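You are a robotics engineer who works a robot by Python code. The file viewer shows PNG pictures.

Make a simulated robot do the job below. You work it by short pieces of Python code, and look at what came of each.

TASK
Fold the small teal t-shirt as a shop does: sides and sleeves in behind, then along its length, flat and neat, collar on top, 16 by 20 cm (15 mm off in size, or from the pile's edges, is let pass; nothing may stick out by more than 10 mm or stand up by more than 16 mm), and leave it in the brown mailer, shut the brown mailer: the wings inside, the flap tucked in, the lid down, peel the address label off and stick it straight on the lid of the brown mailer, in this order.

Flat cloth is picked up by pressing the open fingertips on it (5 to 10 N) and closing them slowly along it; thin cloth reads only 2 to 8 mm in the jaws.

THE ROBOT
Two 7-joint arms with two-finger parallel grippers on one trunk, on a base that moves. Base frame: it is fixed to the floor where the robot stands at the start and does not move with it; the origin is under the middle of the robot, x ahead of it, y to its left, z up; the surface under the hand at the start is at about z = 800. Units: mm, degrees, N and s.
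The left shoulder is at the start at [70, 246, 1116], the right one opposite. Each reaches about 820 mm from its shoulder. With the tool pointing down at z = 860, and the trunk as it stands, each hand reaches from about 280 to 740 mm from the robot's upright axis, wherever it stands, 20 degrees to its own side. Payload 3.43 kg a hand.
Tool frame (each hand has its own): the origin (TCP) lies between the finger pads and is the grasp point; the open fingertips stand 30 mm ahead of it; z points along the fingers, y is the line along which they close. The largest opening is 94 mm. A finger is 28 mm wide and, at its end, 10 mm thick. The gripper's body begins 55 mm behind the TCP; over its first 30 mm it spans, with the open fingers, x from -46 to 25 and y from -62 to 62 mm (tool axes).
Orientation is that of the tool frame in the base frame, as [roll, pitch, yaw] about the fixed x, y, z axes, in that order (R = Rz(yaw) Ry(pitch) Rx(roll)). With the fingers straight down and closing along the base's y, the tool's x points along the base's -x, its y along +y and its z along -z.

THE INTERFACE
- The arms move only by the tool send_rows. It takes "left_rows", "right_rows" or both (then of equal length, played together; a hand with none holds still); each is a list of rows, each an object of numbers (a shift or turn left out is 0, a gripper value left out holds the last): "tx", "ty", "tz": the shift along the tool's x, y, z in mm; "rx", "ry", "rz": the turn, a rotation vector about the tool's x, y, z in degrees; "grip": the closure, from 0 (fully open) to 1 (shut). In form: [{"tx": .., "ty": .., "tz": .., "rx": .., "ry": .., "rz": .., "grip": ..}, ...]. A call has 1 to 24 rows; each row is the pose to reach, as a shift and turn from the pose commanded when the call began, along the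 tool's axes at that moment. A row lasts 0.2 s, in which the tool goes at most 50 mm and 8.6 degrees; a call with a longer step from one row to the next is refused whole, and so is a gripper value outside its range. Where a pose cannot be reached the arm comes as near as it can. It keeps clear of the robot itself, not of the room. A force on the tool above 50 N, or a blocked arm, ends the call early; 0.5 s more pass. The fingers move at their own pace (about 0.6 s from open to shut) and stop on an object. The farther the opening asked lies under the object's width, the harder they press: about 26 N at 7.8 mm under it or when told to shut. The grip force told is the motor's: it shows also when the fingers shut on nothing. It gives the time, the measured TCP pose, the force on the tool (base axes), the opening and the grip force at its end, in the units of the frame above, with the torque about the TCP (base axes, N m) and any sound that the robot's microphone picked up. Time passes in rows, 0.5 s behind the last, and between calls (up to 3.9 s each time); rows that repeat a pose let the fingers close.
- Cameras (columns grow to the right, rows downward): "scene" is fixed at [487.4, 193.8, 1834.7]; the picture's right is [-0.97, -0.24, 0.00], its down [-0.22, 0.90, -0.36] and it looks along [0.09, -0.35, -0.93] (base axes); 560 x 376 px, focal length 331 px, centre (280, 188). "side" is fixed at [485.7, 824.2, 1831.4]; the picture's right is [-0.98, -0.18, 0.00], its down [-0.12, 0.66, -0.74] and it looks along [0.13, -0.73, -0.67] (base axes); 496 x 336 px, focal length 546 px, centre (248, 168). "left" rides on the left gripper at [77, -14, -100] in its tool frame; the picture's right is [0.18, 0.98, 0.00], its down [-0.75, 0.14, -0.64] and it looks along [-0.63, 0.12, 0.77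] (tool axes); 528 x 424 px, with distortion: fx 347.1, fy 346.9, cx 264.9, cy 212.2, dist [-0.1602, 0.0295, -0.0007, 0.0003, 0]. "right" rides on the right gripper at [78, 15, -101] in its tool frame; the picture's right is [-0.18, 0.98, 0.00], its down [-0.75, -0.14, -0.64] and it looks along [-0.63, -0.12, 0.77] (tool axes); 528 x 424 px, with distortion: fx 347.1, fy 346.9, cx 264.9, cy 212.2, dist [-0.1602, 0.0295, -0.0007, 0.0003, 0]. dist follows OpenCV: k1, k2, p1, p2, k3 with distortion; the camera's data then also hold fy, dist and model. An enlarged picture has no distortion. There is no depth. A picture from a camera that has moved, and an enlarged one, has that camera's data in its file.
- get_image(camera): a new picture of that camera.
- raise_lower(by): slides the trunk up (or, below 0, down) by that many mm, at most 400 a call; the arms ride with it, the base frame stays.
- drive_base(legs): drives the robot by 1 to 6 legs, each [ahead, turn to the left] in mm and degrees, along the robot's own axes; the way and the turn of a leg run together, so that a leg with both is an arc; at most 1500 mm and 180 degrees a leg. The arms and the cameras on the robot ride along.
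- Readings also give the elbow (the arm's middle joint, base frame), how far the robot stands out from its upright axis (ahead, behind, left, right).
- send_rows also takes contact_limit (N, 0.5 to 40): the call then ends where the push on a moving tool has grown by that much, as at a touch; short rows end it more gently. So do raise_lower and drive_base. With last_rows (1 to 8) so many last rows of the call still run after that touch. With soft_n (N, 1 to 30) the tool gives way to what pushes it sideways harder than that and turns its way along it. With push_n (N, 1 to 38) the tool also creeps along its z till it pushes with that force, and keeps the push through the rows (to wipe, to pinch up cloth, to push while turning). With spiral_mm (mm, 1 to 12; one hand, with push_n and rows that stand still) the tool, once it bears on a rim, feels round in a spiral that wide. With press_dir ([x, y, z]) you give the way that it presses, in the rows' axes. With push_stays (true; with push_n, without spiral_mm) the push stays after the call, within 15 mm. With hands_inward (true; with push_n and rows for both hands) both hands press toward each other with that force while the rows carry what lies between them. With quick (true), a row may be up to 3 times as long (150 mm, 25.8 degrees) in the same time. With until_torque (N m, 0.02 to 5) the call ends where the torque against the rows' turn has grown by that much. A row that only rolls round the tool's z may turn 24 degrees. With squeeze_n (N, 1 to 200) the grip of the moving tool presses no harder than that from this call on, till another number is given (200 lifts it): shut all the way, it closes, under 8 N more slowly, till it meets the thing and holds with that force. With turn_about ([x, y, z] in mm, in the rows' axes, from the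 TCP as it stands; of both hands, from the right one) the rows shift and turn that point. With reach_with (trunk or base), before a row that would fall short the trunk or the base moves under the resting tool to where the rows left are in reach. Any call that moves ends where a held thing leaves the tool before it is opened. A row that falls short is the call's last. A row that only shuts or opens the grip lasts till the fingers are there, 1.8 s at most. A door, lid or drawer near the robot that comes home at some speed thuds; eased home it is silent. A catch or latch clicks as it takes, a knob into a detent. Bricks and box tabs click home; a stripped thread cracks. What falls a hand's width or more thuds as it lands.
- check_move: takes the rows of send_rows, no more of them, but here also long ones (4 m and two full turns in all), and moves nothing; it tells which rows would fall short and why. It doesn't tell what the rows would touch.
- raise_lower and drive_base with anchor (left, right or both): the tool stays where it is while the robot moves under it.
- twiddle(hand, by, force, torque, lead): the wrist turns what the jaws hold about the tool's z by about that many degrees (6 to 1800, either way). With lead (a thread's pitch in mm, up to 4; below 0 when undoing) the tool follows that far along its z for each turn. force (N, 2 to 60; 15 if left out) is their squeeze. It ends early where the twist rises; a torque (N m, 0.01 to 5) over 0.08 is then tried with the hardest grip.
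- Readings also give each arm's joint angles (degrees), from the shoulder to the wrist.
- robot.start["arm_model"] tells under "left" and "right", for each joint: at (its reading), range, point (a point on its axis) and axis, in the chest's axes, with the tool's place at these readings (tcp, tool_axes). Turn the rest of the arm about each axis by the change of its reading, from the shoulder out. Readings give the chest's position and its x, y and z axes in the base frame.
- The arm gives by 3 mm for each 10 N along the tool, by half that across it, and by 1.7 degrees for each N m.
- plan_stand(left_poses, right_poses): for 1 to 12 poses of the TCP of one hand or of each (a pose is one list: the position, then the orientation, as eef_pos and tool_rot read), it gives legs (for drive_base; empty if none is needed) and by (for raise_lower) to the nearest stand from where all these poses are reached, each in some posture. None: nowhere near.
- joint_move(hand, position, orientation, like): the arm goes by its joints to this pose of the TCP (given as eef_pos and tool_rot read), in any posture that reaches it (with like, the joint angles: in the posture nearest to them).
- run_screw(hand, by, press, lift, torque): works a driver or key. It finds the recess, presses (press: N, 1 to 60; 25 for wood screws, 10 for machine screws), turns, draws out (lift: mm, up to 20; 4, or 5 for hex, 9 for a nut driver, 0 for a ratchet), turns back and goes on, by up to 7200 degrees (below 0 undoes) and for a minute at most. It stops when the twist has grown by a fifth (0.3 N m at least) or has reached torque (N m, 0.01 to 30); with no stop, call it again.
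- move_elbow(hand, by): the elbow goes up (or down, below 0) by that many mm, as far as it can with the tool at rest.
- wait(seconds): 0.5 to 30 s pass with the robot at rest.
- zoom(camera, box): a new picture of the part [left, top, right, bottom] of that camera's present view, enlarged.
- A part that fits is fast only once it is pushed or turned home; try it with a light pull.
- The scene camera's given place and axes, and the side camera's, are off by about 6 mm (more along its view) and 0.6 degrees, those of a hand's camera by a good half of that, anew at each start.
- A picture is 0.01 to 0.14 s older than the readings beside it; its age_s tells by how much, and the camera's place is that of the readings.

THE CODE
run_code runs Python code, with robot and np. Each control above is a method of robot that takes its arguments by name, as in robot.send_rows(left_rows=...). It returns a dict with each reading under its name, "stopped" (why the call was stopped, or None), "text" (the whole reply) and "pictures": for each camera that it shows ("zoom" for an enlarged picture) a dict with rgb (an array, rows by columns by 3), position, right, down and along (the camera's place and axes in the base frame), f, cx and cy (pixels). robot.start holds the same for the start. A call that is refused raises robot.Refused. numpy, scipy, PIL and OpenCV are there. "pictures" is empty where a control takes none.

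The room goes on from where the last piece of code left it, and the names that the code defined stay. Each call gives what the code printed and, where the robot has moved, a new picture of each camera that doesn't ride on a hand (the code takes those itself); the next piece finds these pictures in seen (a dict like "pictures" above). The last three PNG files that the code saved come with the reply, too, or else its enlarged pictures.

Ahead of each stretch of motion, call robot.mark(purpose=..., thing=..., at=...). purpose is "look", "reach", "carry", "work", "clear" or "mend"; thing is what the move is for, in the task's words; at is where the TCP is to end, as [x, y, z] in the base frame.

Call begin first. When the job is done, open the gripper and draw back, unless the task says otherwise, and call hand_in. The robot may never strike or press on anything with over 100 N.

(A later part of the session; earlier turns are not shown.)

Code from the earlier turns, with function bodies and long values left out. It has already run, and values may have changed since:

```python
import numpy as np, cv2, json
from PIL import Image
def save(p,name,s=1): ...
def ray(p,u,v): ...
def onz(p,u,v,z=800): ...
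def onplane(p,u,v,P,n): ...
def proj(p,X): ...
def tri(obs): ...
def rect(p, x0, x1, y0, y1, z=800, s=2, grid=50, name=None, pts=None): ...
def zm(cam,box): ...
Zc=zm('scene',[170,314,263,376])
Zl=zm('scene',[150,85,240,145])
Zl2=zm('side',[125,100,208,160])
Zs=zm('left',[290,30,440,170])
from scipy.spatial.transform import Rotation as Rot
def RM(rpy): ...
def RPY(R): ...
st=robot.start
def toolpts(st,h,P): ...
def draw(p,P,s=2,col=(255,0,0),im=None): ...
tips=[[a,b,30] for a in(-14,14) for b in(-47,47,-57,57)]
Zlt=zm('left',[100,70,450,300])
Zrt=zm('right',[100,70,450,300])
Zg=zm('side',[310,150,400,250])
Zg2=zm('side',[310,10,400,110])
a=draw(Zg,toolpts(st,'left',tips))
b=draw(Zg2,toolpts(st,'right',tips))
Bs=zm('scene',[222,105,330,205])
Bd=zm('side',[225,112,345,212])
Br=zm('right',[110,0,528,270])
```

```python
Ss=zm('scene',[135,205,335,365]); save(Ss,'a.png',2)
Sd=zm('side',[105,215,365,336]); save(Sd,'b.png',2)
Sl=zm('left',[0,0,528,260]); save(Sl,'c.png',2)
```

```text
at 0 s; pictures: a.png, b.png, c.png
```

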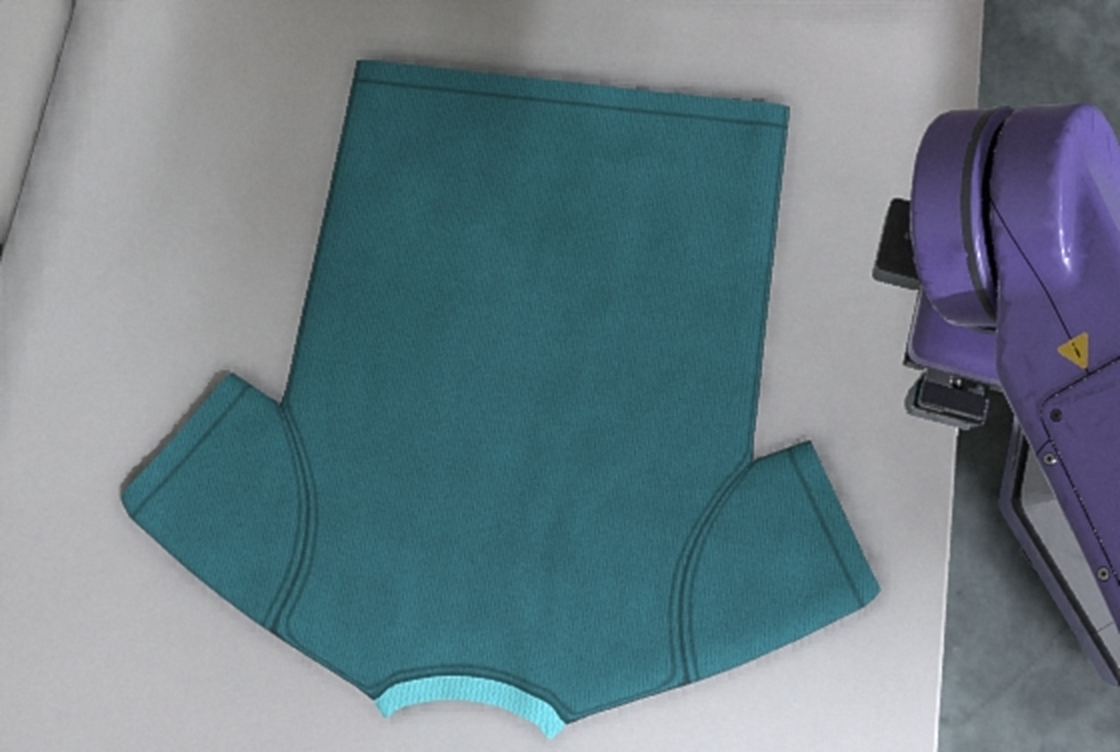

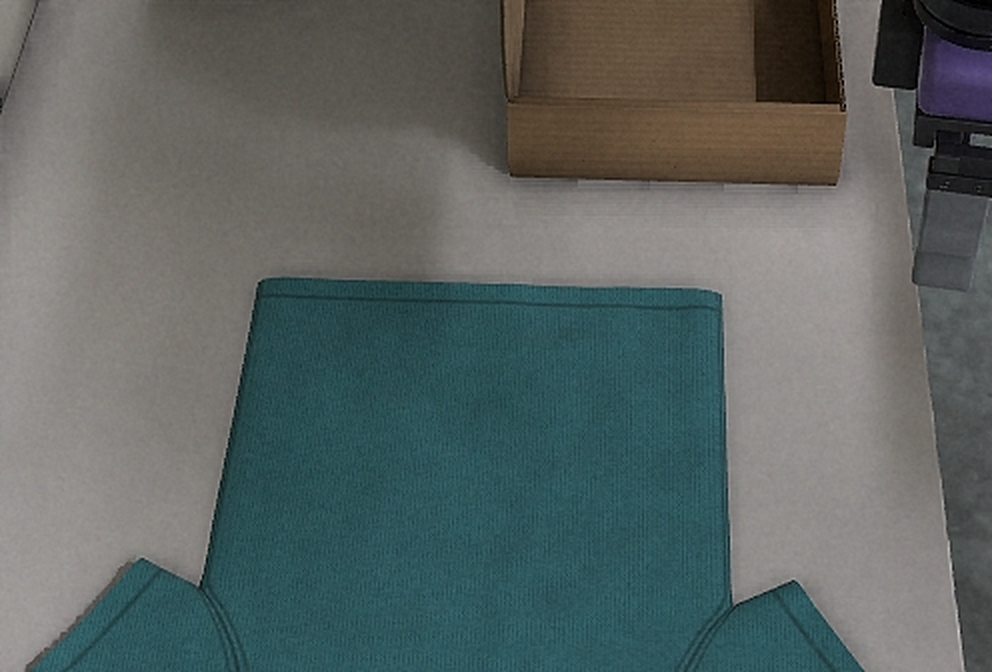

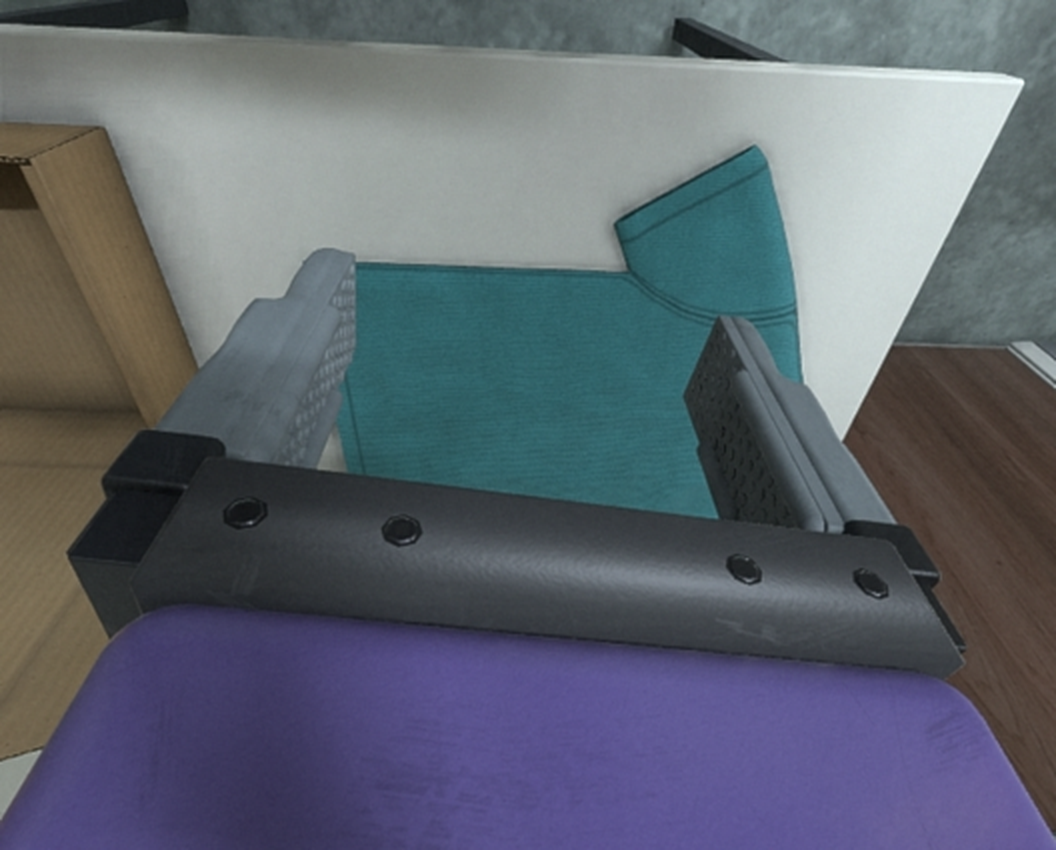

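```python
from scipy.optimize import least_squares
CORR={c:np.zeros(6) for c in ['scene','side','left','right']}
def fix(p,cam,c=None):
    c=CORR[cam] if c is None else c
    q=dict(p); R=np.stack([p['right'],p['down'],p['along']],1)
    U,_,Vt=np.linalg.svd(R);R=U@Vt
    q['position']=np.array(p['position'])+R@c[:3]
    R2=R@Rot.from_rotvec(np.radians(c[3:])).as_matrix()
    q['right'],q['down'],q['along']=R2.T
    return q
def h(U,V,s=2): return ((U+.5)/s-.5,(V+.5)/s-.5)
OBS=[] # name, cam, pic, u,v, sigma(px)
def ob(name,cam,p,U,V,sig=1.2,s=2): OBS.append((name,cam,p,*h(U,V,s),sig))
for n,U,V in [('bTFL',841,660),('bBFL',827,717),('bTBL',312,607),('bBBL',323,665),('bTFR',886,89),('bTBR',406,45)]: ob(n,'scene',Bs,U,V,2)
for n,U,V in [('bTFL',777,518),('bBFL',762,648),('bTBL',181,504),('bBBL',184,632),('bTFR',734,68),('bTBR',221,56),('tabR',815,112)]: ob(n,'side',Bd,U,V,2)
for n,U,V in [('bTFL',790,109),('bBFL',727,86),('bTFR',175,327),('bBFR',203,276),('bTBR',338,633),('tabR',60,229),('hemN',945,184)]: ob(n,'right',Br,U,V,1.5)
for n,U,V in [('hemF',358,60),('hemN',790,106),('pitN',753,460),('pitF',282,403),('slN',809,440),('slF',231,372),('tipN',880,590),('tipF',121,497),('shN',687,683),('shF',272,629),('nkN',568,724),('nkF',373,699),('coN',550,740),('coF',386,718)]: ob(n,'scene',Ss,U,V,1.2)
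for n,U,V in [('hemF',259,281),('hemN',721,293),('pitN',733,605),('pitF',201,587),('slN',795,580),('slF',141,558)]: ob(n,'side',Sd,U,V,1.2)
for n,U,V in [('pitN',258,565),('slN',207,409),('tipN',664,156),('shN',799,680)]: ob(n,'left',Zs,U,V,3)
for n,U,V in [('bBFL',104,127),('bTFL',27,164),('tabL',1024,79)]: ob(n,'left',Sl,U,V,1.2)
for n,U,V in [('lbFR',388,187),('lbNR',789,225),('lbNL',738,456),('lbFL',329,416)]: ob(n,'scene',Zl,U,V,1.2)
for n,U,V in [('lbFR',365,910),('lbNR',796,921),('lbNL',763,1099),('lbFL',316,1087)]: ob(n,'side',Zl2,U,V-752,1.2)
KN={}
w=13.0
def kn(name,st,hand,P): KN[name]=toolpts(st,hand,P)
for hnd in('left','right'):
    for a,sa in(('p',w),('m',-w)):
        for b,sb in(('p',47),('m',-47)): kn(hnd+a+b,st,hnd,[sa,sb,30])
        kn(hnd+a+'o',st,hnd,[sa,54,29])
for n,U,V in [('leftpm',200,212),('leftpp',810,317),('leftmp',749,451)]: ob(n,'left',Zlt,U,V,2.5)
for n,U,V in [('rightpm',169,352),('rightmm',232,488),('rightpp',793,245)]: ob(n,'right',Zrt,U,V,2.5)
for n,U,V in [('leftmo',223+200,567),('leftpo',322+200,579)]: ob(n,'side',Zg,U,V,4)
for n,U,V in [('rightmo',771-600+200,532),('rightpo',849-600+200,541)]: ob(n,'side',Zg2,U,V,4)
for n,U,V in [('rightmo',955,130),('rightpo',1031,145)]: ob(n,'scene',Bs,U,V,4)
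ZT=[800.]
PLANE={'bBFL':0,'bBBL':0,'bBFR':0,'tabR':0,'tabL':0,'hemF':3,'hemN':3,'pitN':3,'pitF':3,'slN':5,'slF':5,'tipN':4,'tipF':4,'shN':3,'shF':3,'nkN':3,'nkF':3,'coN':3,'coF':3}
def bundle(zsig=3,verbose=True):
    global PT
    names=sorted({o[0] for o in OBS}-set(KN))
    X0=[]
    for n in names:
        oo=[(o[2],o[3],o[4]) for o in OBS if o[0]==n]
        X0.append(tri(oo)[0] if len(oo)>1 and n not in PLANE else onz(*oo[0],800+PLANE.get(n,0)))
    cams=list(CORR)
    def res(x):
        C={c:x[6*i:6*i+6] for i,c in enumerate(cams)}; zt=x[24]; P=dict(zip(names,x[25:].reshape(-1,3)));P.update(KN)
        r=[]
        for n,c,p,u,v,s in OBS: r+=list((proj(fix(p,c,C[c]),P[n])-[u,v])/s)
        for c in cams:
            sg=[4,4,6,.4,.4,.4] if c in('scene','side') else [2,2,3,.25,.25,.25]
            r+=list(C[c]/sg)
        for n,dz in PLANE.items():
            if n in P: r.append((P[n][2]-zt-dz)/1.5)
        r.append((zt-ZT[0])/zsig)
        return np.array(r)
    s=least_squares(res,np.r_[np.zeros(24),800,np.ravel(X0)],loss='soft_l1')
    for i,c in enumerate(cams): CORR[c]=s.x[6*i:6*i+6]
    PT=dict(zip(names,s.x[25:].reshape(-1,3)))
    if verbose:
        print('zt',s.x[24],{c:CORR[c].round(2).tolist() for c in cams})
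        r=res(s.x)[:2*len(OBS)].reshape(-1,2)
        print('big',[(o[0],o[1],rr.round(1).tolist()) for o,rr in zip(OBS,r) if np.abs(rr).max()>1.5])
        for n in names: print(n,PT[n].round(1))
bundle()
```

```text
zt 800.4570598181824 {'scene': [2.99, -2.9, -3.27, 0.28, -0.01, -0.69], 'side': [0.52, -2.12, 5.12, 0.1, -0.29, -0.17], 'left': [-1.11, 3.73, -4.21, 0.01, -0.18, 0.27], 'right': [1.86, -2.35, -0.57, 0.06, -0.05, 0.17]}
big []
bBBL [ 693.4 -158.9  800.6]
bBFL [ 471.5 -190.9  800.6]
bBFR [ 512.1 -466.8  800.5]
bTBL [ 692.6 -158.9  870.1]
bTBR [ 730.5 -435.9  871.6]
bTFL [ 471.7 -190.5  871.5]
bTFR [ 511.4 -468.   871.5]
coF [677.7 345.6 803.5]
coN [579.8 332.4 803.5]
hemF [834.4 -33.9 803.5]
hemN [537.2 -77.5 803.6]
lbFL [ 982.1 -337.2  876.2]
lbFR [ 993.3 -412.2  876.1]
lbNL [ 869.8 -353.7  875.5]
lbNR [ 881.  -429.4  874.9]
nkF [688.7 338.  803.5]
nkN [572.  321.6 803.5]
pitF [802.5 193.  803.1]
pitN [503.2 150.8 803.5]
shF [760.9 317.3 803.5]
shN [509.  282.4 803. ]
slF [841.  182.8 805.4]
slN [471.1 130.1 805.7]
tabL [348.5 344.3 800.5]
tabR [ 474.  -533.8  800.8]
tipF [878.9 270.3 804.5]
tipN [409.  203.7 804.4]
at 0 s; pictures: none, as the robot has not moved
```

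```python
TH=8.3; O=np.array([685.8,-55.7,0]); RW=Rot.from_euler('z',TH,degrees=True).as_matrix()
def W(u,v,z): return O+RW@np.array([u,v,z],float)
def toW(P): return (np.array(P,float)-O)@RW
for n in PT: print(n,toW(PT[n]).round(1))
print('robot',toW([0.1,-3,0]))
for cam,p,U,V in [('left',Sl,678,30),('left',Sl,185,12),('right',Br,222,48),('right',Br,283,80)]:
    print('foot',toW(onz(fix(p,cam),*h(U,V),0)).round())
Zb=zm('scene',[300,150,560,376]); save(Zb,'a.png',2)
Zl3=zm('scene',[205,50,300,200]); Zl4=zm('side',[200,30,280,200])
save(np.hstack([Zl3['rgb'][:336,150:420],Zl4['rgb'][:,130:380]]),'b.png',3)
```

```text
bBBL [  -7.4 -103.2  800.6]
bBFL [-231.5 -102.9  800.6]
bBFR [-231.2 -381.7  800.5]
bTBL [  -8.1 -103.1  870.1]
bTBR [ -10.7 -382.7  871.6]
bTFL [-231.3 -102.5  871.5]
bTFR [-232.1 -382.8  871.5]
coF [ 49.9 398.3 803.5]
coN [-48.9 399.3 803.5]
hemF [1.502e+02 1.000e-01 8.035e+02]
hemN [-1.502e+02 -1.000e-01  8.036e+02]
lbFL [ 252.6 -321.3  876.2]
lbFR [ 252.8 -397.2  876.1]
lbNL [ 139.  -321.4  875.5]
lbNR [ 139.2 -397.9  874.9]
nkF [ 59.7 389.1 803.5]
nkN [-58.1 389.8 803.5]
pitF [151.4 229.3 803.1]
pitN [-150.8  230.7  803.5]
shF [128.1 358.2 803.5]
shN [-126.2  360.1  803. ]
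slF [188.  213.6 805.4]
slN [-185.6  214.9  805.7]
tabL [-276.   444.5  800.5]
tabR [-278.6 -442.6  800.8]
tipF [238.1 294.7 804.5]
tipN [-236.5  296.7  804.4]
robot [-670.91026177  151.13305611    0.        ]
foot [-224.  408.    0.]
foot [-220. -418.    0.]
foot [-291. -477.    0.]
foot [-230. -414.    0.]
at 0 s; pictures: a.png, b.png
```

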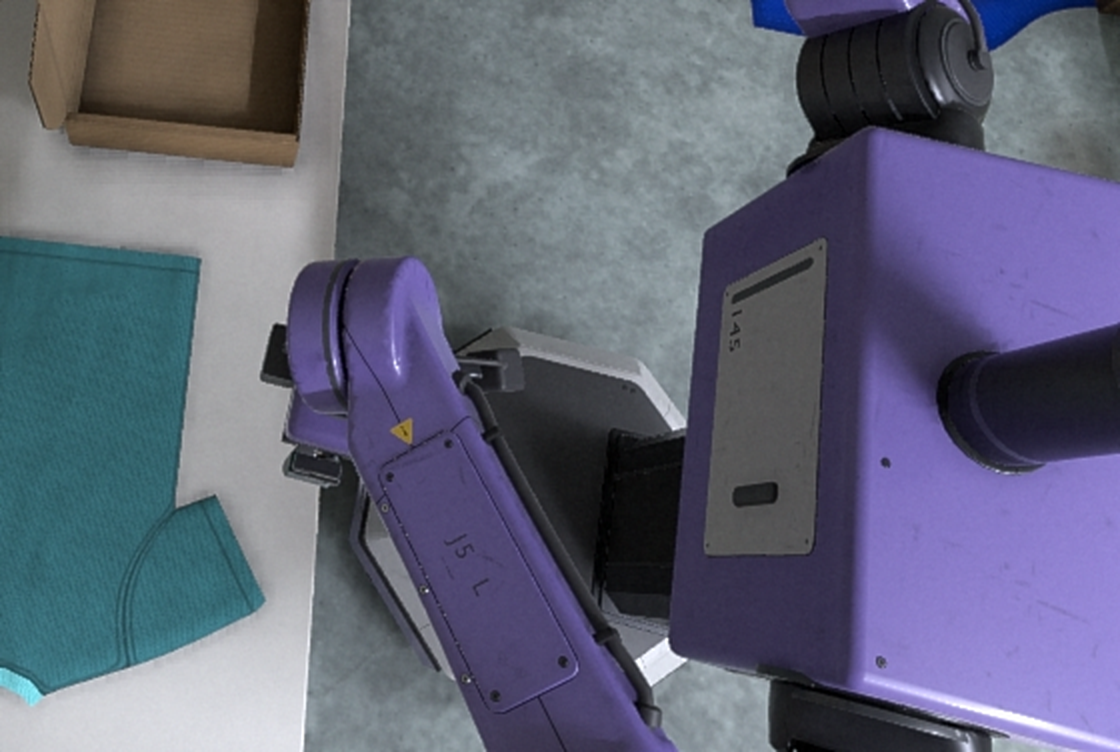

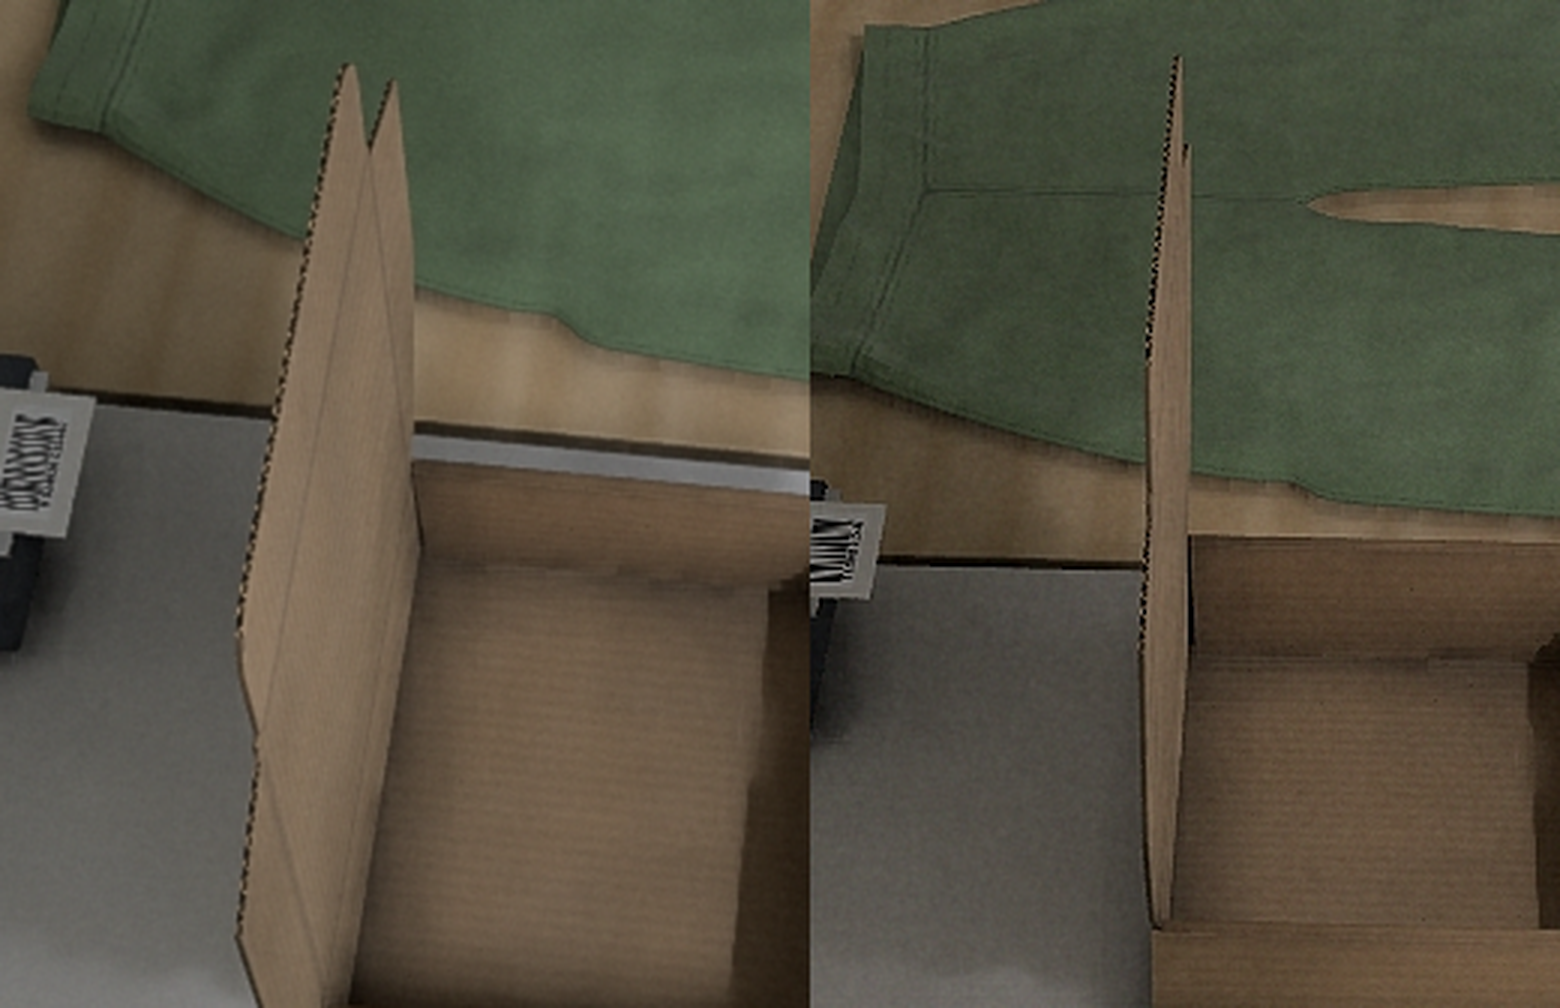

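```python
a3=fix(Zl3,'scene');a4=fix(Zl4,'side')
def s3(U,V): return (a3,*h(U+450,V,3))
def s4(U,V): return (a4,*h(U-810+390,V,3))
for n,A,B in [('flapR',(349,65),(1178,56)),('wingR',(393,80),(1187,145)),('flapL',(238,635),(1146,368)),('wingL',(238,935),(1141,648))]:
    X,e=tri([s3(*A),s4(*B)]);print(n,toW(X).round(1),e)
sc=fix(Zb,'scene')
print('chest front',onplane(sc,*h(705,232),[0,-170,0],[0,1,0]).round(),onplane(sc,*h(672,650),[0,170,0],[0,1,0]).round(),onplane(sc,*h(870,128),[0,-170,0],[0,1,0]).round(),onplane(sc,*h(860,690),[0,170,0],[0,1,0]).round())
for z in (200,300): print('base',z,[onz(sc,*h(*q),z).round() for q in [(495,328),(640,362),(612,430),(597,600),(640,680)]])
AM=robot.start['arm_model']
def fk(hand,q,full=False):
    m=AM[hand];R=np.eye(3);t=np.zeros(3);pts=[];axs=[]
    for i in range(7):
        a=np.array(m['axis'][i]);a=a/np.linalg.norm(a);p=np.array(m['point'][i])
        pts.append(R@p+t);axs.append(R@a)
        Ri=Rot.from_rotvec(a*np.radians(q[i]-m['at'][i])).as_matrix()
        t=R@(p-Ri@p)+t;R=R@Ri
    P=R@np.array(m['tcp'])+t;Rt=R@np.array(m['tool_axes']).T
    return (P,Rt,np.array(pts),np.array(axs)) if full else (P,Rt)
for hd in('left','right'):
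    P,Rt,pts,axs=fk(hd,np.zeros(7),True);print(hd,P.round(),Rt.round(2),pts.round(),axs.round(2),sep='\n')
```

```text
flapR [  -9.  -358.  1146.4] [0.1, 0.1]
wingR [  -9.  -429.2 1062. ] [0.2, 0.2]
flapL [  -6.9 -126.6 1142.2] [0.4, 0.4]
wingL [  -7.7  -55.9 1063.7] [0.2, 0.2]
chest front [ 124. -170.  943.] [ 238.  170. 1232.] [ 123. -170. 1183.] [ 212.  170. 1350.]
base 200 [array([ 116., -240.,  200.]), array([ -99., -244.,  200.]), array([ -70., -136.,  200.]), array([-75.,  96., 200.]), array([-143.,  181.,  200.])]
base 300 [array([ 139., -214.,  300.]), array([ -63., -217.,  300.]), array([ -36., -116.,  300.]), array([-41., 102., 300.]), array([-105.,  181.,  300.])]
left
[  70.  246. -814.]
[[-1.  0.  0.]
 [ 0.  1. -0.]
 [-0. -0. -1.]]
[[  70.  177.    0.]
 [  70.  246.    0.]
 [  70.  246.  -87.]
 [  40.  246. -289.]
 [  70.  246. -397.]
 [  70.  246. -624.]
 [  70.  246. -679.]]
[[ 0.   -1.    0.  ]
 [ 1.    0.    0.  ]
 [-0.    0.    1.  ]
 [ 0.    1.   -0.  ]
 [-0.    0.    1.  ]
 [-0.   -0.87  0.5 ]
 [-0.    0.    1.  ]]
right
[  70. -246. -814.]
[[-1.  0.  0.]
 [ 0.  1. -0.]
 [-0. -0. -1.]]
[[  70. -177.    0.]
 [  70. -246.    0.]
 [  70. -246.  -87.]
 [  40. -246. -289.]
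 [  70. -246. -397.]
 [  70. -246. -624.]
 [  70. -246. -679.]]
[[ 0.   -1.    0.  ]
 [-1.    0.   -0.  ]
 [ 0.   -0.   -1.  ]
 [ 0.    1.   -0.  ]
 [ 0.   -0.   -1.  ]
 [ 0.   -0.87 -0.5 ]
 [ 0.   -0.   -1.  ]]
at 0 s; pictures: none, as the robot has not moved
```

```python
def Rw(zdir,xdir):
    z=np.array(zdir,float);z/=np.linalg.norm(z);x=np.array(xdir,float);x=x-z*(x@z);x/=np.linalg.norm(x)
    return RW@np.stack([x,np.cross(z,x),z],1)
def RA(t,yaw=0):  # closing along u, camera to +v; t>0: fingers point to +u
    t=np.radians(t);return Rot.from_euler('z',yaw,degrees=True).as_matrix()@Rw([np.sin(t),0,-np.cos(t)],[0,1,0])
def tcp(tip,R): return np.array(tip)-30*R[:,2]
def ik(hand,P,R,q0,chest,it=60,qref=None,kref=0.05,elb=None):
    cp,cR=chest;Pc=cR.T@(P-cp);Rc=cR.T@R
    lim=np.array(AM[hand]['range']);q=np.array(q0,float)
    for k in range(it):
        p,r,pts,axs=fk(hand,q,True)
        e=np.r_[(Pc-p)/200,Rot.from_matrix(Rc@r.T).as_rotvec()]
        J=np.vstack([np.cross(axs,p-pts).T/200,axs.T])
        Ji=J.T@np.linalg.inv(J@J.T+1e-3*np.eye(6))
        dq=Ji@e
        g=np.zeros(7)
        mid=lim.mean(1);hw=(lim[:,1]-lim[:,0])/2;s=(q-mid)/hw
        g-=0.15*np.sign(s)*np.maximum(np.abs(s)-0.8,0)/0.2
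        if qref is not None: g+=kref*np.radians(qref-q)
        if k<it-8: dq+=(np.eye(7)-np.linalg.pinv(J)@J)@g
        n=np.abs(dq).max()
        if n>0.3:dq*=0.3/n
        q=np.clip(q+np.degrees(dq),lim[:,0],lim[:,1])
    p,r,pts,axs=fk(hand,q,True)
    return q,np.linalg.norm(Pc-p),np.degrees(Rot.from_matrix(Rc@r.T).magnitude()),pts@cR.T+cp
def chestW(u,v,z=1116,yaw=0): return (W(u,v,z),Rot.from_euler('z',TH+yaw,degrees=True).as_matrix())
def simpath(hand,poses,chest,q0,n=4,show=True):
    q=np.array(q0,float);p,r=fk(hand,q);P0=chest[1]@p+chest[0];R0_=chest[1]@r
    for P,R in poses:
        rv=Rot.from_matrix(R0_.T@R).as_rotvec()
        for s in np.linspace(0,1,n+1)[1:]:
            q,ep,er,pts=ik(hand,P0+s*(P-P0),R0_@Rot.from_rotvec(s*rv).as_matrix(),q,chest,it=16)
        if show: print(' ',hand,toW(P).round(),'q',q.round(),'err %.0f %.0f'%(ep,er),'elb',toW(pts[3]).round(),'wr',toW(pts[5]).round())
        P0,R0_=P,R
    return q
def PZ(u,v,z,R): return (tcp(W(u,v,z),R),R)
for su,sv,sz in [(-520,210,1116),(-470,210,1116),(-500,210,1200)]:
    print(su,sv,sz);ch=chestW(su,sv,sz)
    simpath('left',[PZ(-200,262,803,RA(0)),PZ(-80,262,900,RA(-20)),PZ(35,262,815,RA(-40)),PZ(200,262,803,RA(0)),PZ(-35,262,815,RA(45))],ch,st['left_joint angles'])
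    simpath('right',[PZ(-135,30,803,RA(0)),PZ(-80,30,850,RA(-20)),PZ(-30,30,815,RA(-40)),PZ(135,30,803,RA(0)),PZ(30,30,815,RA(45))],ch,st['right_joint angles'])
print(robot.check_move(left_rows=[dict(tx=-100,ty=100,tz=200,rz=90)]))
```

```text
-520 210 1116
  left [-200.  262.  833.] q [116.  20.  52. 128. -69. -62.  25.] err 0 0 elb [-190.  532. 1222.] wr [-200.  262. 1023.]
  left [-70. 262. 928.] q [113.  19.  60.  89. -20. -96.  -5.] err 0 0 elb [-185.  525. 1214.] wr [  -5.  262. 1107.]
  left [ 54. 262. 838.] q [  88.   -7.   43.   25.   16. -129.  -20.] err 38 4 elb [-166.  402. 1083.] wr [134. 286. 988.]
  left [200. 262. 833.] q [ 95. -13.  10.  25.  13. -81. -48.] err 59 3 elb [-168.  387. 1113.] wr [ 145.  297. 1029.]
  left [-56. 262. 836.] q [ 139.  -23.   27.  122.   34.   44. -114.] err 5 1 elb [-259.  331. 1296.] wr [-187.  264.  974.]
  right [-135.   30.  833.] q [110.  10.  61.  98. -34. 164. 172.] err 285 124 elb [-173.  -61. 1202.] wr [ -86.  232. 1062.]
  right [-70.  30. 878.] q [ 75.  31. 103.  82. -16. 164. 172.] err 117 70 elb [-194. -160. 1054.] wr [  48.   72. 1062.]
  right [-11.  30. 838.] q [ 76.  13.  91.  38.   2. 164. 172.] err 76 46 elb [-169.  -74. 1049.] wr [138.  42. 978.]
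  right [135.  30. 833.] q [ 67.  -1. 147.  27. -25. 126. 172.] err 20 69 elb [-173.  -17. 1028.] wr [ 154.   54. 1008.]
  right [  9.  30. 836.] q [-44. -23. 147. 135. -19.  56. 172.] err 250 70 elb [-615.   92.  913.] wr [-283.  135.  944.]
-470 210 1116
  left [-200.  262.  833.] q [119.  16.  51. 135. -73. -58.  35.] err 0 0 elb [-142.  512. 1239.] wr [-200.  262. 1023.]
  left [-70. 262. 928.] q [117.  22.  59. 102. -22. -89.  -2.] err 0 0 elb [-146.  541. 1230.] wr [  -5.  262. 1107.]
  left [ 54. 262. 838.] q [  85.   -8.   54.   24.   12. -137.  -10.] err 0 0 elb [-119.  393. 1074.] wr [176. 262. 983.]
  left [200. 262. 833.] q [ 91. -11.  35.  21. -10. -87. -41.] err 13 1 elb [-119.  384. 1095.] wr [ 189.  270. 1023.]
  left [-56. 262. 836.] q [ 142.  -23.   33.  130.   34.   51. -112.] err 9 3 elb [-220.  328. 1305.] wr [-185.  263.  978.]
  right [-135.   30.  833.] q [110.   1.  61.  99. -18. 164. 172.] err 267 129 elb [-123.  -13. 1201.] wr [ -88.  281. 1042.]
  right [-70.  30. 878.] q [ 76.  35.  99.  93. -13. 164. 172.] err 127 78 elb [-152. -178. 1059.] wr [  55.   86. 1062.]
  right [-11.  30. 838.] q [ 75.  23.  91.  59.   2. 164. 172.] err 94 57 elb [-131. -120. 1045.] wr [149.  53. 975.]
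  right [135.  30. 833.] q [ 44.  -3. 147.  64. -65. 156. 172.] err 83 60 elb [-182.   -3.  927.] wr [104. 165. 980.]
  right [  9.  30. 836.] q [-53. -23. 147. 142. -18.  58. 172.] err 216 64 elb [-593.   92.  940.] wr [-258.  112.  950.]
-500 210 1200
  left [-200.  262.  833.] q [108.  10.  42. 124. -86. -51.  34.] err 0 0 elb [-149.  485. 1268.] wr [-200.  262. 1023.]
  left [-70. 262. 928.] q [107.  16.  54.  92. -29. -82. -10.] err 0 0 elb [-154.  516. 1269.] wr [  -5.  262. 1107.]
  left [ 54. 262. 838.] q [  79.   -7.   48.   24.    5. -122.  -24.] err 44 3 elb [-154.  401. 1125.] wr [132. 285. 995.]
  left [200. 262. 833.] q [ 86. -11.  18.  24.   1. -75. -47.] err 59 3 elb [-150.  391. 1154.] wr [ 148.  296. 1033.]
  left [-56. 262. 836.] q [ 116.  -18.   25.  116.   21.   63. -124.] err 0 0 elb [-175.  353. 1294.] wr [-191.  262.  971.]
  right [-135.   30.  833.] q [ -5.   4. 147. 125. -86. 164. 172.] err 75 52 elb [-431.  -41.  909.] wr [-174.  129. 1043.]
  right [-70.  30. 878.] q [   3.  -23.  147.  104. -140.  164.  162.] err 105 57 elb [-391.   92.  942.] wr [-119.  238. 1076.]
  right [-11.  30. 838.] q [  57.  -23.  145.    2. -164.  164.  106.] err 180 124 elb [-199.   93. 1079.] wr [ 55. 214. 896.]
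  right [135.  30. 833.] q [ 63.  17. 114.  47.  30.  99. -94.] err 0 0 elb [-172.  -94. 1080.] wr [ 135.   30. 1023.]
  right [  9.  30. 836.] q [ 31.  50. 115. 115. -15.  75. -39.] err 0 0 elb [-314. -242. 1030.] wr [-126.   30.  971.]
{'stopped': None, 'text': 'every row is in reach', 'every row is in reach': '', 'pictures': {}}
at 0 s; pictures: scene, side
```

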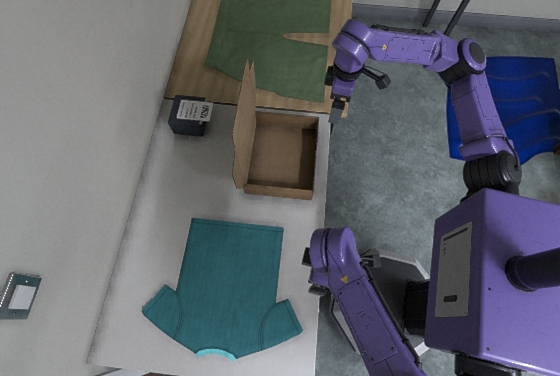

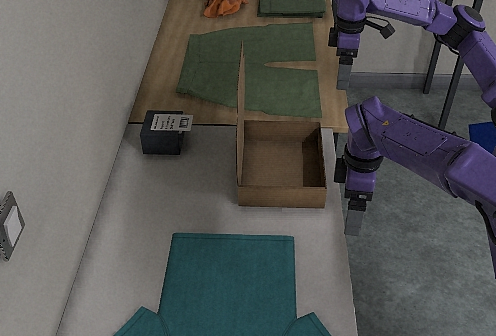

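```python
ch=chestW(-455,215,1116,-8.3)
def best(hand,P,R,chest,q3s=(0,20,40,60),sg=(1,-1)):
    out=[]
    for q3 in q3s:
        for s in sg:
            bst=None
            for q5 in(-90,0,90):
              for q7 in(-90,90):
                q0=np.array([125,10,q3,90,q5,80*s,q7],float)
                q,ep,er,pts=ik(hand,P,R,q0,chest,it=30)
                if ep<1 and er<1 and q[5]*s>0:
                    c=abs(q[2]-q3)+0.05*abs(q[4])
                    if bst is None or c<bst[0]: bst=(c,q,pts)
            if bst: out.append(bst[1]);print('  ',bst[1].round(),'elb',toW(bst[2][3]).round())
    return out
print('right'); o=best('right',*PZ(-128,25,900,RA(0)),ch,q3s=(10,45))
for q0 in o:
    print('path from',q0.round())
    simpath('right',[PZ(-128,25,803,RA(0)),PZ(-55,25,815,RA(-40)),PZ(0,25,880,RA(-20)),PZ(128,25,803,RA(0)),PZ(55,25,815,RA(40))],ch,q0)
print('left')
simpath('left',[PZ(-208,280,803,RA(0)),PZ(-80,280,900,RA(-20)),PZ(30,280,815,RA(-40)),PZ(208,280,803,RA(0)),PZ(80,280,900,RA(20)),PZ(-30,280,825,RA(40))],ch,st['left_joint angles'])
```

```text
right
   [148.  31.  36. 134. 105.  59. -46.] elb [-285. -193. 1321.]
   [168.  -8.  19. 134.  16. -37. 106.] elb [-327.   -2. 1389.]
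   [138.  40.  45. 134.  91.  71. -44.] elb [-276. -233. 1277.]
   [156.  18.  28. 134. -31. -47. 150.] elb [-298. -135. 1362.]
path from [148.  31.  36. 134. 105.  59. -46.]
  right [-128.   25.  833.] q [133.  22.  30. 131.  93.  43. -29.] err 0 0 elb [-220. -162. 1286.] wr [-128.   25. 1023.]
  right [-36.  25. 838.] q [109.   9.  35.  76. 119. 102. -96.] err 0 0 elb [-147. -106. 1186.] wr [ 86.  25. 984.]
  right [ 10.  25. 908.] q [122.  14.  39.  85. 118.  89. -86.] err 0 0 elb [-177. -126. 1248.] wr [  75.   25. 1087.]
  right [128.  25. 833.] q [107.   7.  39.  64. 114.  69. -81.] err 0 0 elb [-143.  -96. 1180.] wr [ 128.   25. 1023.]
  right [ 36.  25. 838.] q [128.  12.  26. 120.  24.  42.  31.] err 0 0 elb [-187. -119. 1269.] wr [-86.  25. 984.]
path from [168.  -8.  19. 134.  16. -37. 106.]
  right [-128.   25.  833.] q [147. -10.  18. 131.  -3. -17. 113.] err 0 0 elb [-237.   -8. 1339.] wr [-128.   25. 1023.]
  right [-36.  25. 838.] q [116.  -6.  16.  76.  22. -96. 131.] err 0 0 elb [-148.  -41. 1215.] wr [ 86.  25. 984.]
  right [ 10.  25. 908.] q [132.  -4.  17.  85.  15. -80. 125.] err 0 0 elb [-186.  -41. 1287.] wr [  75.   25. 1087.]
  right [128.  25. 833.] q [115.  -7.  15.  64.   2. -60. 120.] err 0 0 elb [-146.  -33. 1209.] wr [ 128.   25. 1023.]
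  right [ 36.  25. 838.] q [138. -21.  11. 120.  -0.  28.  92.] err 0 0 elb [-207.   39. 1297.] wr [-86.  25. 983.]
path from [138.  40.  45. 134.  91.  71. -44.]
  right [-128.   25.  833.] q [124.  33.  38. 131.  79.  58. -31.] err 0 0 elb [-224. -213. 1239.] wr [-128.   25. 1023.]
  right [-36.  25. 838.] q [106.  13.  41.  76. 112. 105. -94.] err 0 0 elb [-149. -123. 1172.] wr [ 86.  25. 984.]
  right [ 10.  25. 908.] q [118.  18.  45.  85. 109.  93. -84.] err 0 0 elb [-176. -145. 1231.] wr [  75.   25. 1087.]
  right [128.  25. 833.] q [104.  10.  46.  64. 104.  73. -79.] err 0 0 elb [-144. -111. 1166.] wr [ 128.   25. 1023.]
  right [ 36.  25. 838.] q [122.  21.  32. 120.  25.  49.  17.] err 0 0 elb [-190. -162. 1243.] wr [-86.  25. 984.]
path from [156.  18.  28. 134. -31. -47. 150.]
  right [-128.   25.  833.] q [144.  -2.  20. 131. -31. -20. 139.] err 0 0 elb [-230.  -48. 1335.] wr [-128.   25. 1023.]
  right [-36.  25. 838.] q [113.   2.  26.  76.  11. -99. 140.] err 0 0 elb [-146.  -78. 1203.] wr [ 86.  25. 984.]
  right [ 10.  25. 908.] q [128.   5.  27.  85.   2. -83. 136.] err 0 0 elb [-181.  -85. 1274.] wr [  75.   25. 1087.]
  right [128.  25. 833.] q [112.  -1.  25.  64. -12. -63. 127.] err 0 0 elb [-144.  -61. 1201.] wr [ 128.   25. 1023.]
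  right [ 36.  25. 838.] q [139. -23.  10. 120.  -3.  28.  98.] err 1 0 elb [-210.   50. 1295.] wr [-86.  25. 984.]
left
  left [-208.  280.  833.] q [124.  22.  45. 144. -82. -56.  48.] err 22 3 elb [ -98.  501. 1251.] wr [-193.  274. 1023.]
  left [-70. 280. 928.] q [126.  35.  50. 116. -25. -84.  -0.] err 0 0 elb [-117.  564. 1246.] wr [  -5.  280. 1107.]
  left [ 49. 280. 838.] q [  98.   17.   50.   63.   -0. -112.  -16.] err 0 0 elb [ -61.  470. 1135.] wr [171. 280. 983.]
  left [208. 280. 833.] q [ 98.  12.  49.  50. -34. -79. -31.] err 0 0 elb [ -60.  446. 1139.] wr [ 208.  280. 1023.]
  left [ 70. 280. 928.] q [138.  23.  35. 114. -65. -53.   5.] err 0 0 elb [-136.  514. 1302.] wr [   5.  280. 1107.]
  left [-49. 280. 848.] q [ 134.    2.   32.  140. -115.  -65.   83.] err 0 0 elb [-128.  410. 1300.] wr [-171.  280.  994.]
at 0 s; pictures: none, as the robot has not moved
```

```python
ST={}
def upd(r,show=True):
    ST.update({k:v for k,v in r.items() if k not in('pictures','text')})
    if show: rep(r)
    return r
ST.update({k:v for k,v in robot.start.items() if k not in('pictures','text','arm_model')})
def pose(hd): return np.array(ST[hd+'_eef_pos'],float),RM(ST[hd+'_tool_rot'])
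def tipW(hd): P,R=pose(hd);return toW(P+30*R[:,2])
def rep(r):
    print('t',r.get('clock'),'stopped:',r.get('stopped'),'base',r.get('robot x, y, heading'),'chest z',r['chest position'][2])
    known=set(robot.start)|{'text'}
    ex={k:v for k,v in r.items() if k not in known}
    if ex: print('  extra',ex)
    for hd in('left','right'):
        P,R=pose(hd);Rr=RW.T@R
        print(' ',hd,'tip',tipW(hd).round(1),'z',Rr[:,2].round(2),'x',Rr[:,0].round(2),'F',(np.array(r[hd+'_ft_force'])@RW).round(1),'w',r[hd+'_grip_width'],'gf',r[hd+'_finger_force'],'q',np.round(r[hd+'_joint angles']).astype(int).tolist(),'elb',toW(r[hd+'_elbow']).round())
def simlegs(legs,s=None):
    x,y,a=ST['robot x, y, heading'] if s is None else s
    for L,t in legs:
        c=L*np.sinc(t/360); x+=c*np.cos(np.radians(a+t/2));y+=c*np.sin(np.radians(a+t/2));a+=t
    return np.array([x,y,a])
goal=np.r_[W(-475,225,0)[:2],TH-10]
f=lambda p:[[35,p[0]],[p[1],0],[35,goal[2]-p[0]]]
s=least_squares(lambda p:(simlegs(f(p))-goal)[:2],[35,150]);legs=[[round(float(a),1),round(float(b),1)] for a,b in f(s.x)];print(legs,goal)
chF=chestW(-475,225,1166,-10)
Ph,Rh=PZ(-130,30,950,RA(0))
q,ep,er,pts=ik('right',Ph,Rh,[155,0,20,125,0,-45,125],chF);print(q.round(),ep,er,toW(pts[3]).round())
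robot.mark(purpose='reach',thing='teal t-shirt, near side edge',at=W(-130,30,835).tolist())
upd(robot.raise_lower(by=50))
cp=np.array(ST['chest position']);cR=np.array(ST['chest axes']).T
p,r=fk('right',q);Pn=cR@p+cp;Rn=cR@r;print(toW(Pn))
upd(robot.joint_move(hand='right',position=Pn.tolist(),orientation=RPY(Rn).tolist(),like=q.tolist()))
```

```text
[[35.0, 34.7], [142.7, 0.0], [35.0, -36.4]] [183.29510497  98.37410707  -1.7       ]
[156.  12.  27. 129. -23. -45. 141.] 3.979039320256561e-13 3.768030504845617e-14 [-317. -103. 1415.]
t 1.2 stopped: None base [0.1, -3.0, 0.0] chest z 1166.3
  left tip [-246.2  158.  1104.9] z [ 0. -0. -1.] x [-0.99  0.14 -0.  ] F [ 0.2  0.8 -0.4] w 93.9 gf 0.0 q [152, 20, 50, 106, -11, -86, 80] elb [-407.  443. 1404.]
  right tip [-263.2 -272.1 1142.4] z [-0. -0. -1.] x [-0.99  0.14 -0.  ] F [-0.2  0.  -0.5] w 93.9 gf 0.0 q [120, 68, 86, 98, 46, 146, 154] elb [-556. -372. 1232.]
[-319.73937102  -30.85854858  980.1614882 ]
t 7.0 stopped: None base [0.1, -3.0, 0.0] chest z 1166.2
  left tip [-246.6  158.3 1105.6] z [ 0. -0. -1.] x [-0.99  0.14 -0.  ] F [-0.4 -0.1 -0.3] w 93.9 gf 0.0 q [152, 20, 50, 106, -11, -86, 80] elb [-407.  443. 1404.]
  right tip [-319.9  -31.   949.7] z [ 0.  0. -1.] x [-0.03  1.   -0.  ] F [-0.1  0.3  0.1] w 93.9 gf 0.0 q [157, 10, 26, 129, -20, -43, 137] elb [-506. -156. 1420.]
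at 7 s; pictures: scene, side
```

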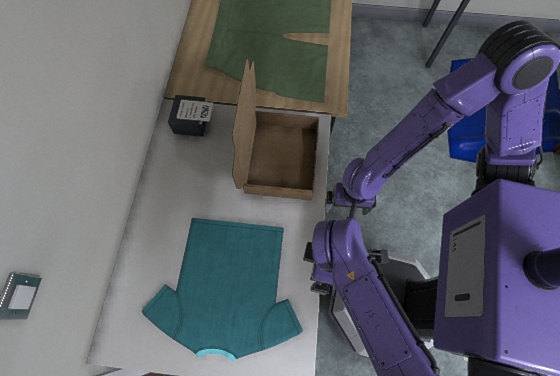

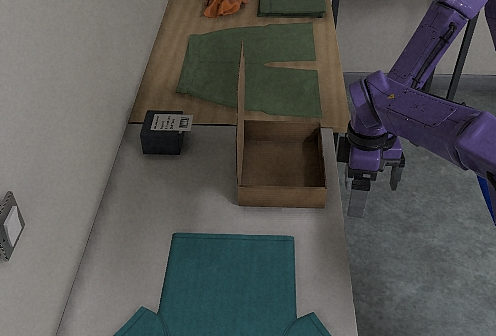

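```python
r=upd(robot.drive_base(legs=legs))
print(r['text'][-600:])
print('robot W',toW(list(ST['robot x, y, heading'][:2])+[0]))
def img(cam): return fix(robot.get_image(camera=cam)['pictures'][cam],cam)
def zoomf(cam,box): return fix(zm(cam,box),cam)
def rectW(p,u0,u1,v0,v1,z=804,s=2,grid=50,name=None,pts=None,lines=None):
    us=u1-np.arange(int((u1-u0)*s))/s; vs=v1-np.arange(int((v1-v0)*s))/s
    U,V=np.meshgrid(us,vs,indexing='ij')
    X=np.stack([U,V,np.full_like(U,z)],-1)@RW.T+O
    uv=proj(p,X).astype(np.float32)
    bad=((X-p['position'])@p['along'])<0.55*np.linalg.norm(X-p['position'],axis=-1)
    uv[bad]=-10
    im=cv2.remap(np.ascontiguousarray(p['rgb']),uv[...,0],uv[...,1],cv2.INTER_CUBIC)
    if grid:
        ov=im.copy()
        for x in range(int(np.ceil(u0/grid))*grid,int(u1)+1,grid):
            r_=int(round((u1-x)*s)); cv2.line(ov,(0,r_),(im.shape[1],r_),(255,255,0),1)
            for m in(im,ov):cv2.putText(m,str(x),(2,r_-2),0,0.45,(255,60,60),1)
        for y in range(int(np.ceil(v0/grid))*grid,int(v1)+1,grid):
            c=int(round((v1-y)*s)); cv2.line(ov,(c,0),(c,im.shape[0]),(255,255,0),1)
            for m in(im,ov):cv2.putText(m,str(y),(c+2,12),0,0.45,(255,60,60),1)
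        im=cv2.addWeighted(im,0.8,ov,0.2,0)
    if pts is not None:
        for q in pts: cv2.circle(im,(int(round((v1-q[1])*s)),int(round((u1-q[0])*s))),3,(255,0,0),1)
    if name: Image.fromarray(im).save(name)
    return im
SH=[toW(PT[n]) for n in['hemN','hemF','pitN','pitF','slN','slF','tipN','tipF','shN','shF','nkN','nkF']]
L1=img('left');R1=img('right')
a=rectW(L1,-280,260,-60,450,s=1.6,pts=SH);b=rectW(R1,-280,260,-150,250,s=1.6,pts=SH)
save(np.hstack([a,b]),'a.png');save(np.hstack([L1['rgb'],R1['rgb']]),'b.png')
save(np.hstack([zm('scene',[100,100,500,376])['rgb'][:336],robot.get_image(camera='side')['pictures']['side']['rgb']]),'c.png')
```

```text
t 12.2 stopped: None base [180.8, 99.4, -1.4] chest z 1166.1
  left tip [ -52.7  222.5 1105.5] z [ 0. -0. -1.] x [-0.99  0.17 -0.  ] F [-0.4  0.2 -0.3] w 93.9 gf 0.1 q [152, 20, 50, 106, -11, -86, 80] elb [-207.  511. 1404.]
  right tip [-130.5   35.4  950.4] z [ 0.  0. -1.] x [-0.01  1.   -0.  ] F [ 0.5 -0.7  0.1] w 93.9 gf 0.0 q [157, 10, 26, 129, -19, -44, 137] elb [-320.  -84. 1420.]
-85.9, 80.2]
left_elbow: [407.0, 420.0, 1404.0]
right_eef_pos: [551.5, -39.5, 980.4]
right_tool_rot: [179.9, 0.0, 98.6]
right_ft_force: [0.6, -0.6, 0.1]
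right_wrist_torque: [0.08, 0.08, -0.02]
right_grip_width: 93.9
right_finger_force: 0.0
right_joint angles: [157.0, 9.8, 25.6, 129.1, -19.4, -43.6, 137.4]
right_elbow: [381.0, -185.0, 1420.0]
trunk travel left (down, up): [-746.0, 94.0]
robot x, y, heading: [180.8, 99.4, -1.4]
stands out: [480.0, 270.0, 390.0, 350.0]
chest position: [181.1, 101.9, 1166.1]
chest axes: [[0.9997, -0.0244, -0.0003], [0.0244, 0.9997, 0.0005], [0.0003, -0.0005, 1.0]]
robot W [-477.3208767   226.37533139    0.        ]
at 12 s; pictures: scene, side, a.png, b.png, c.png
```

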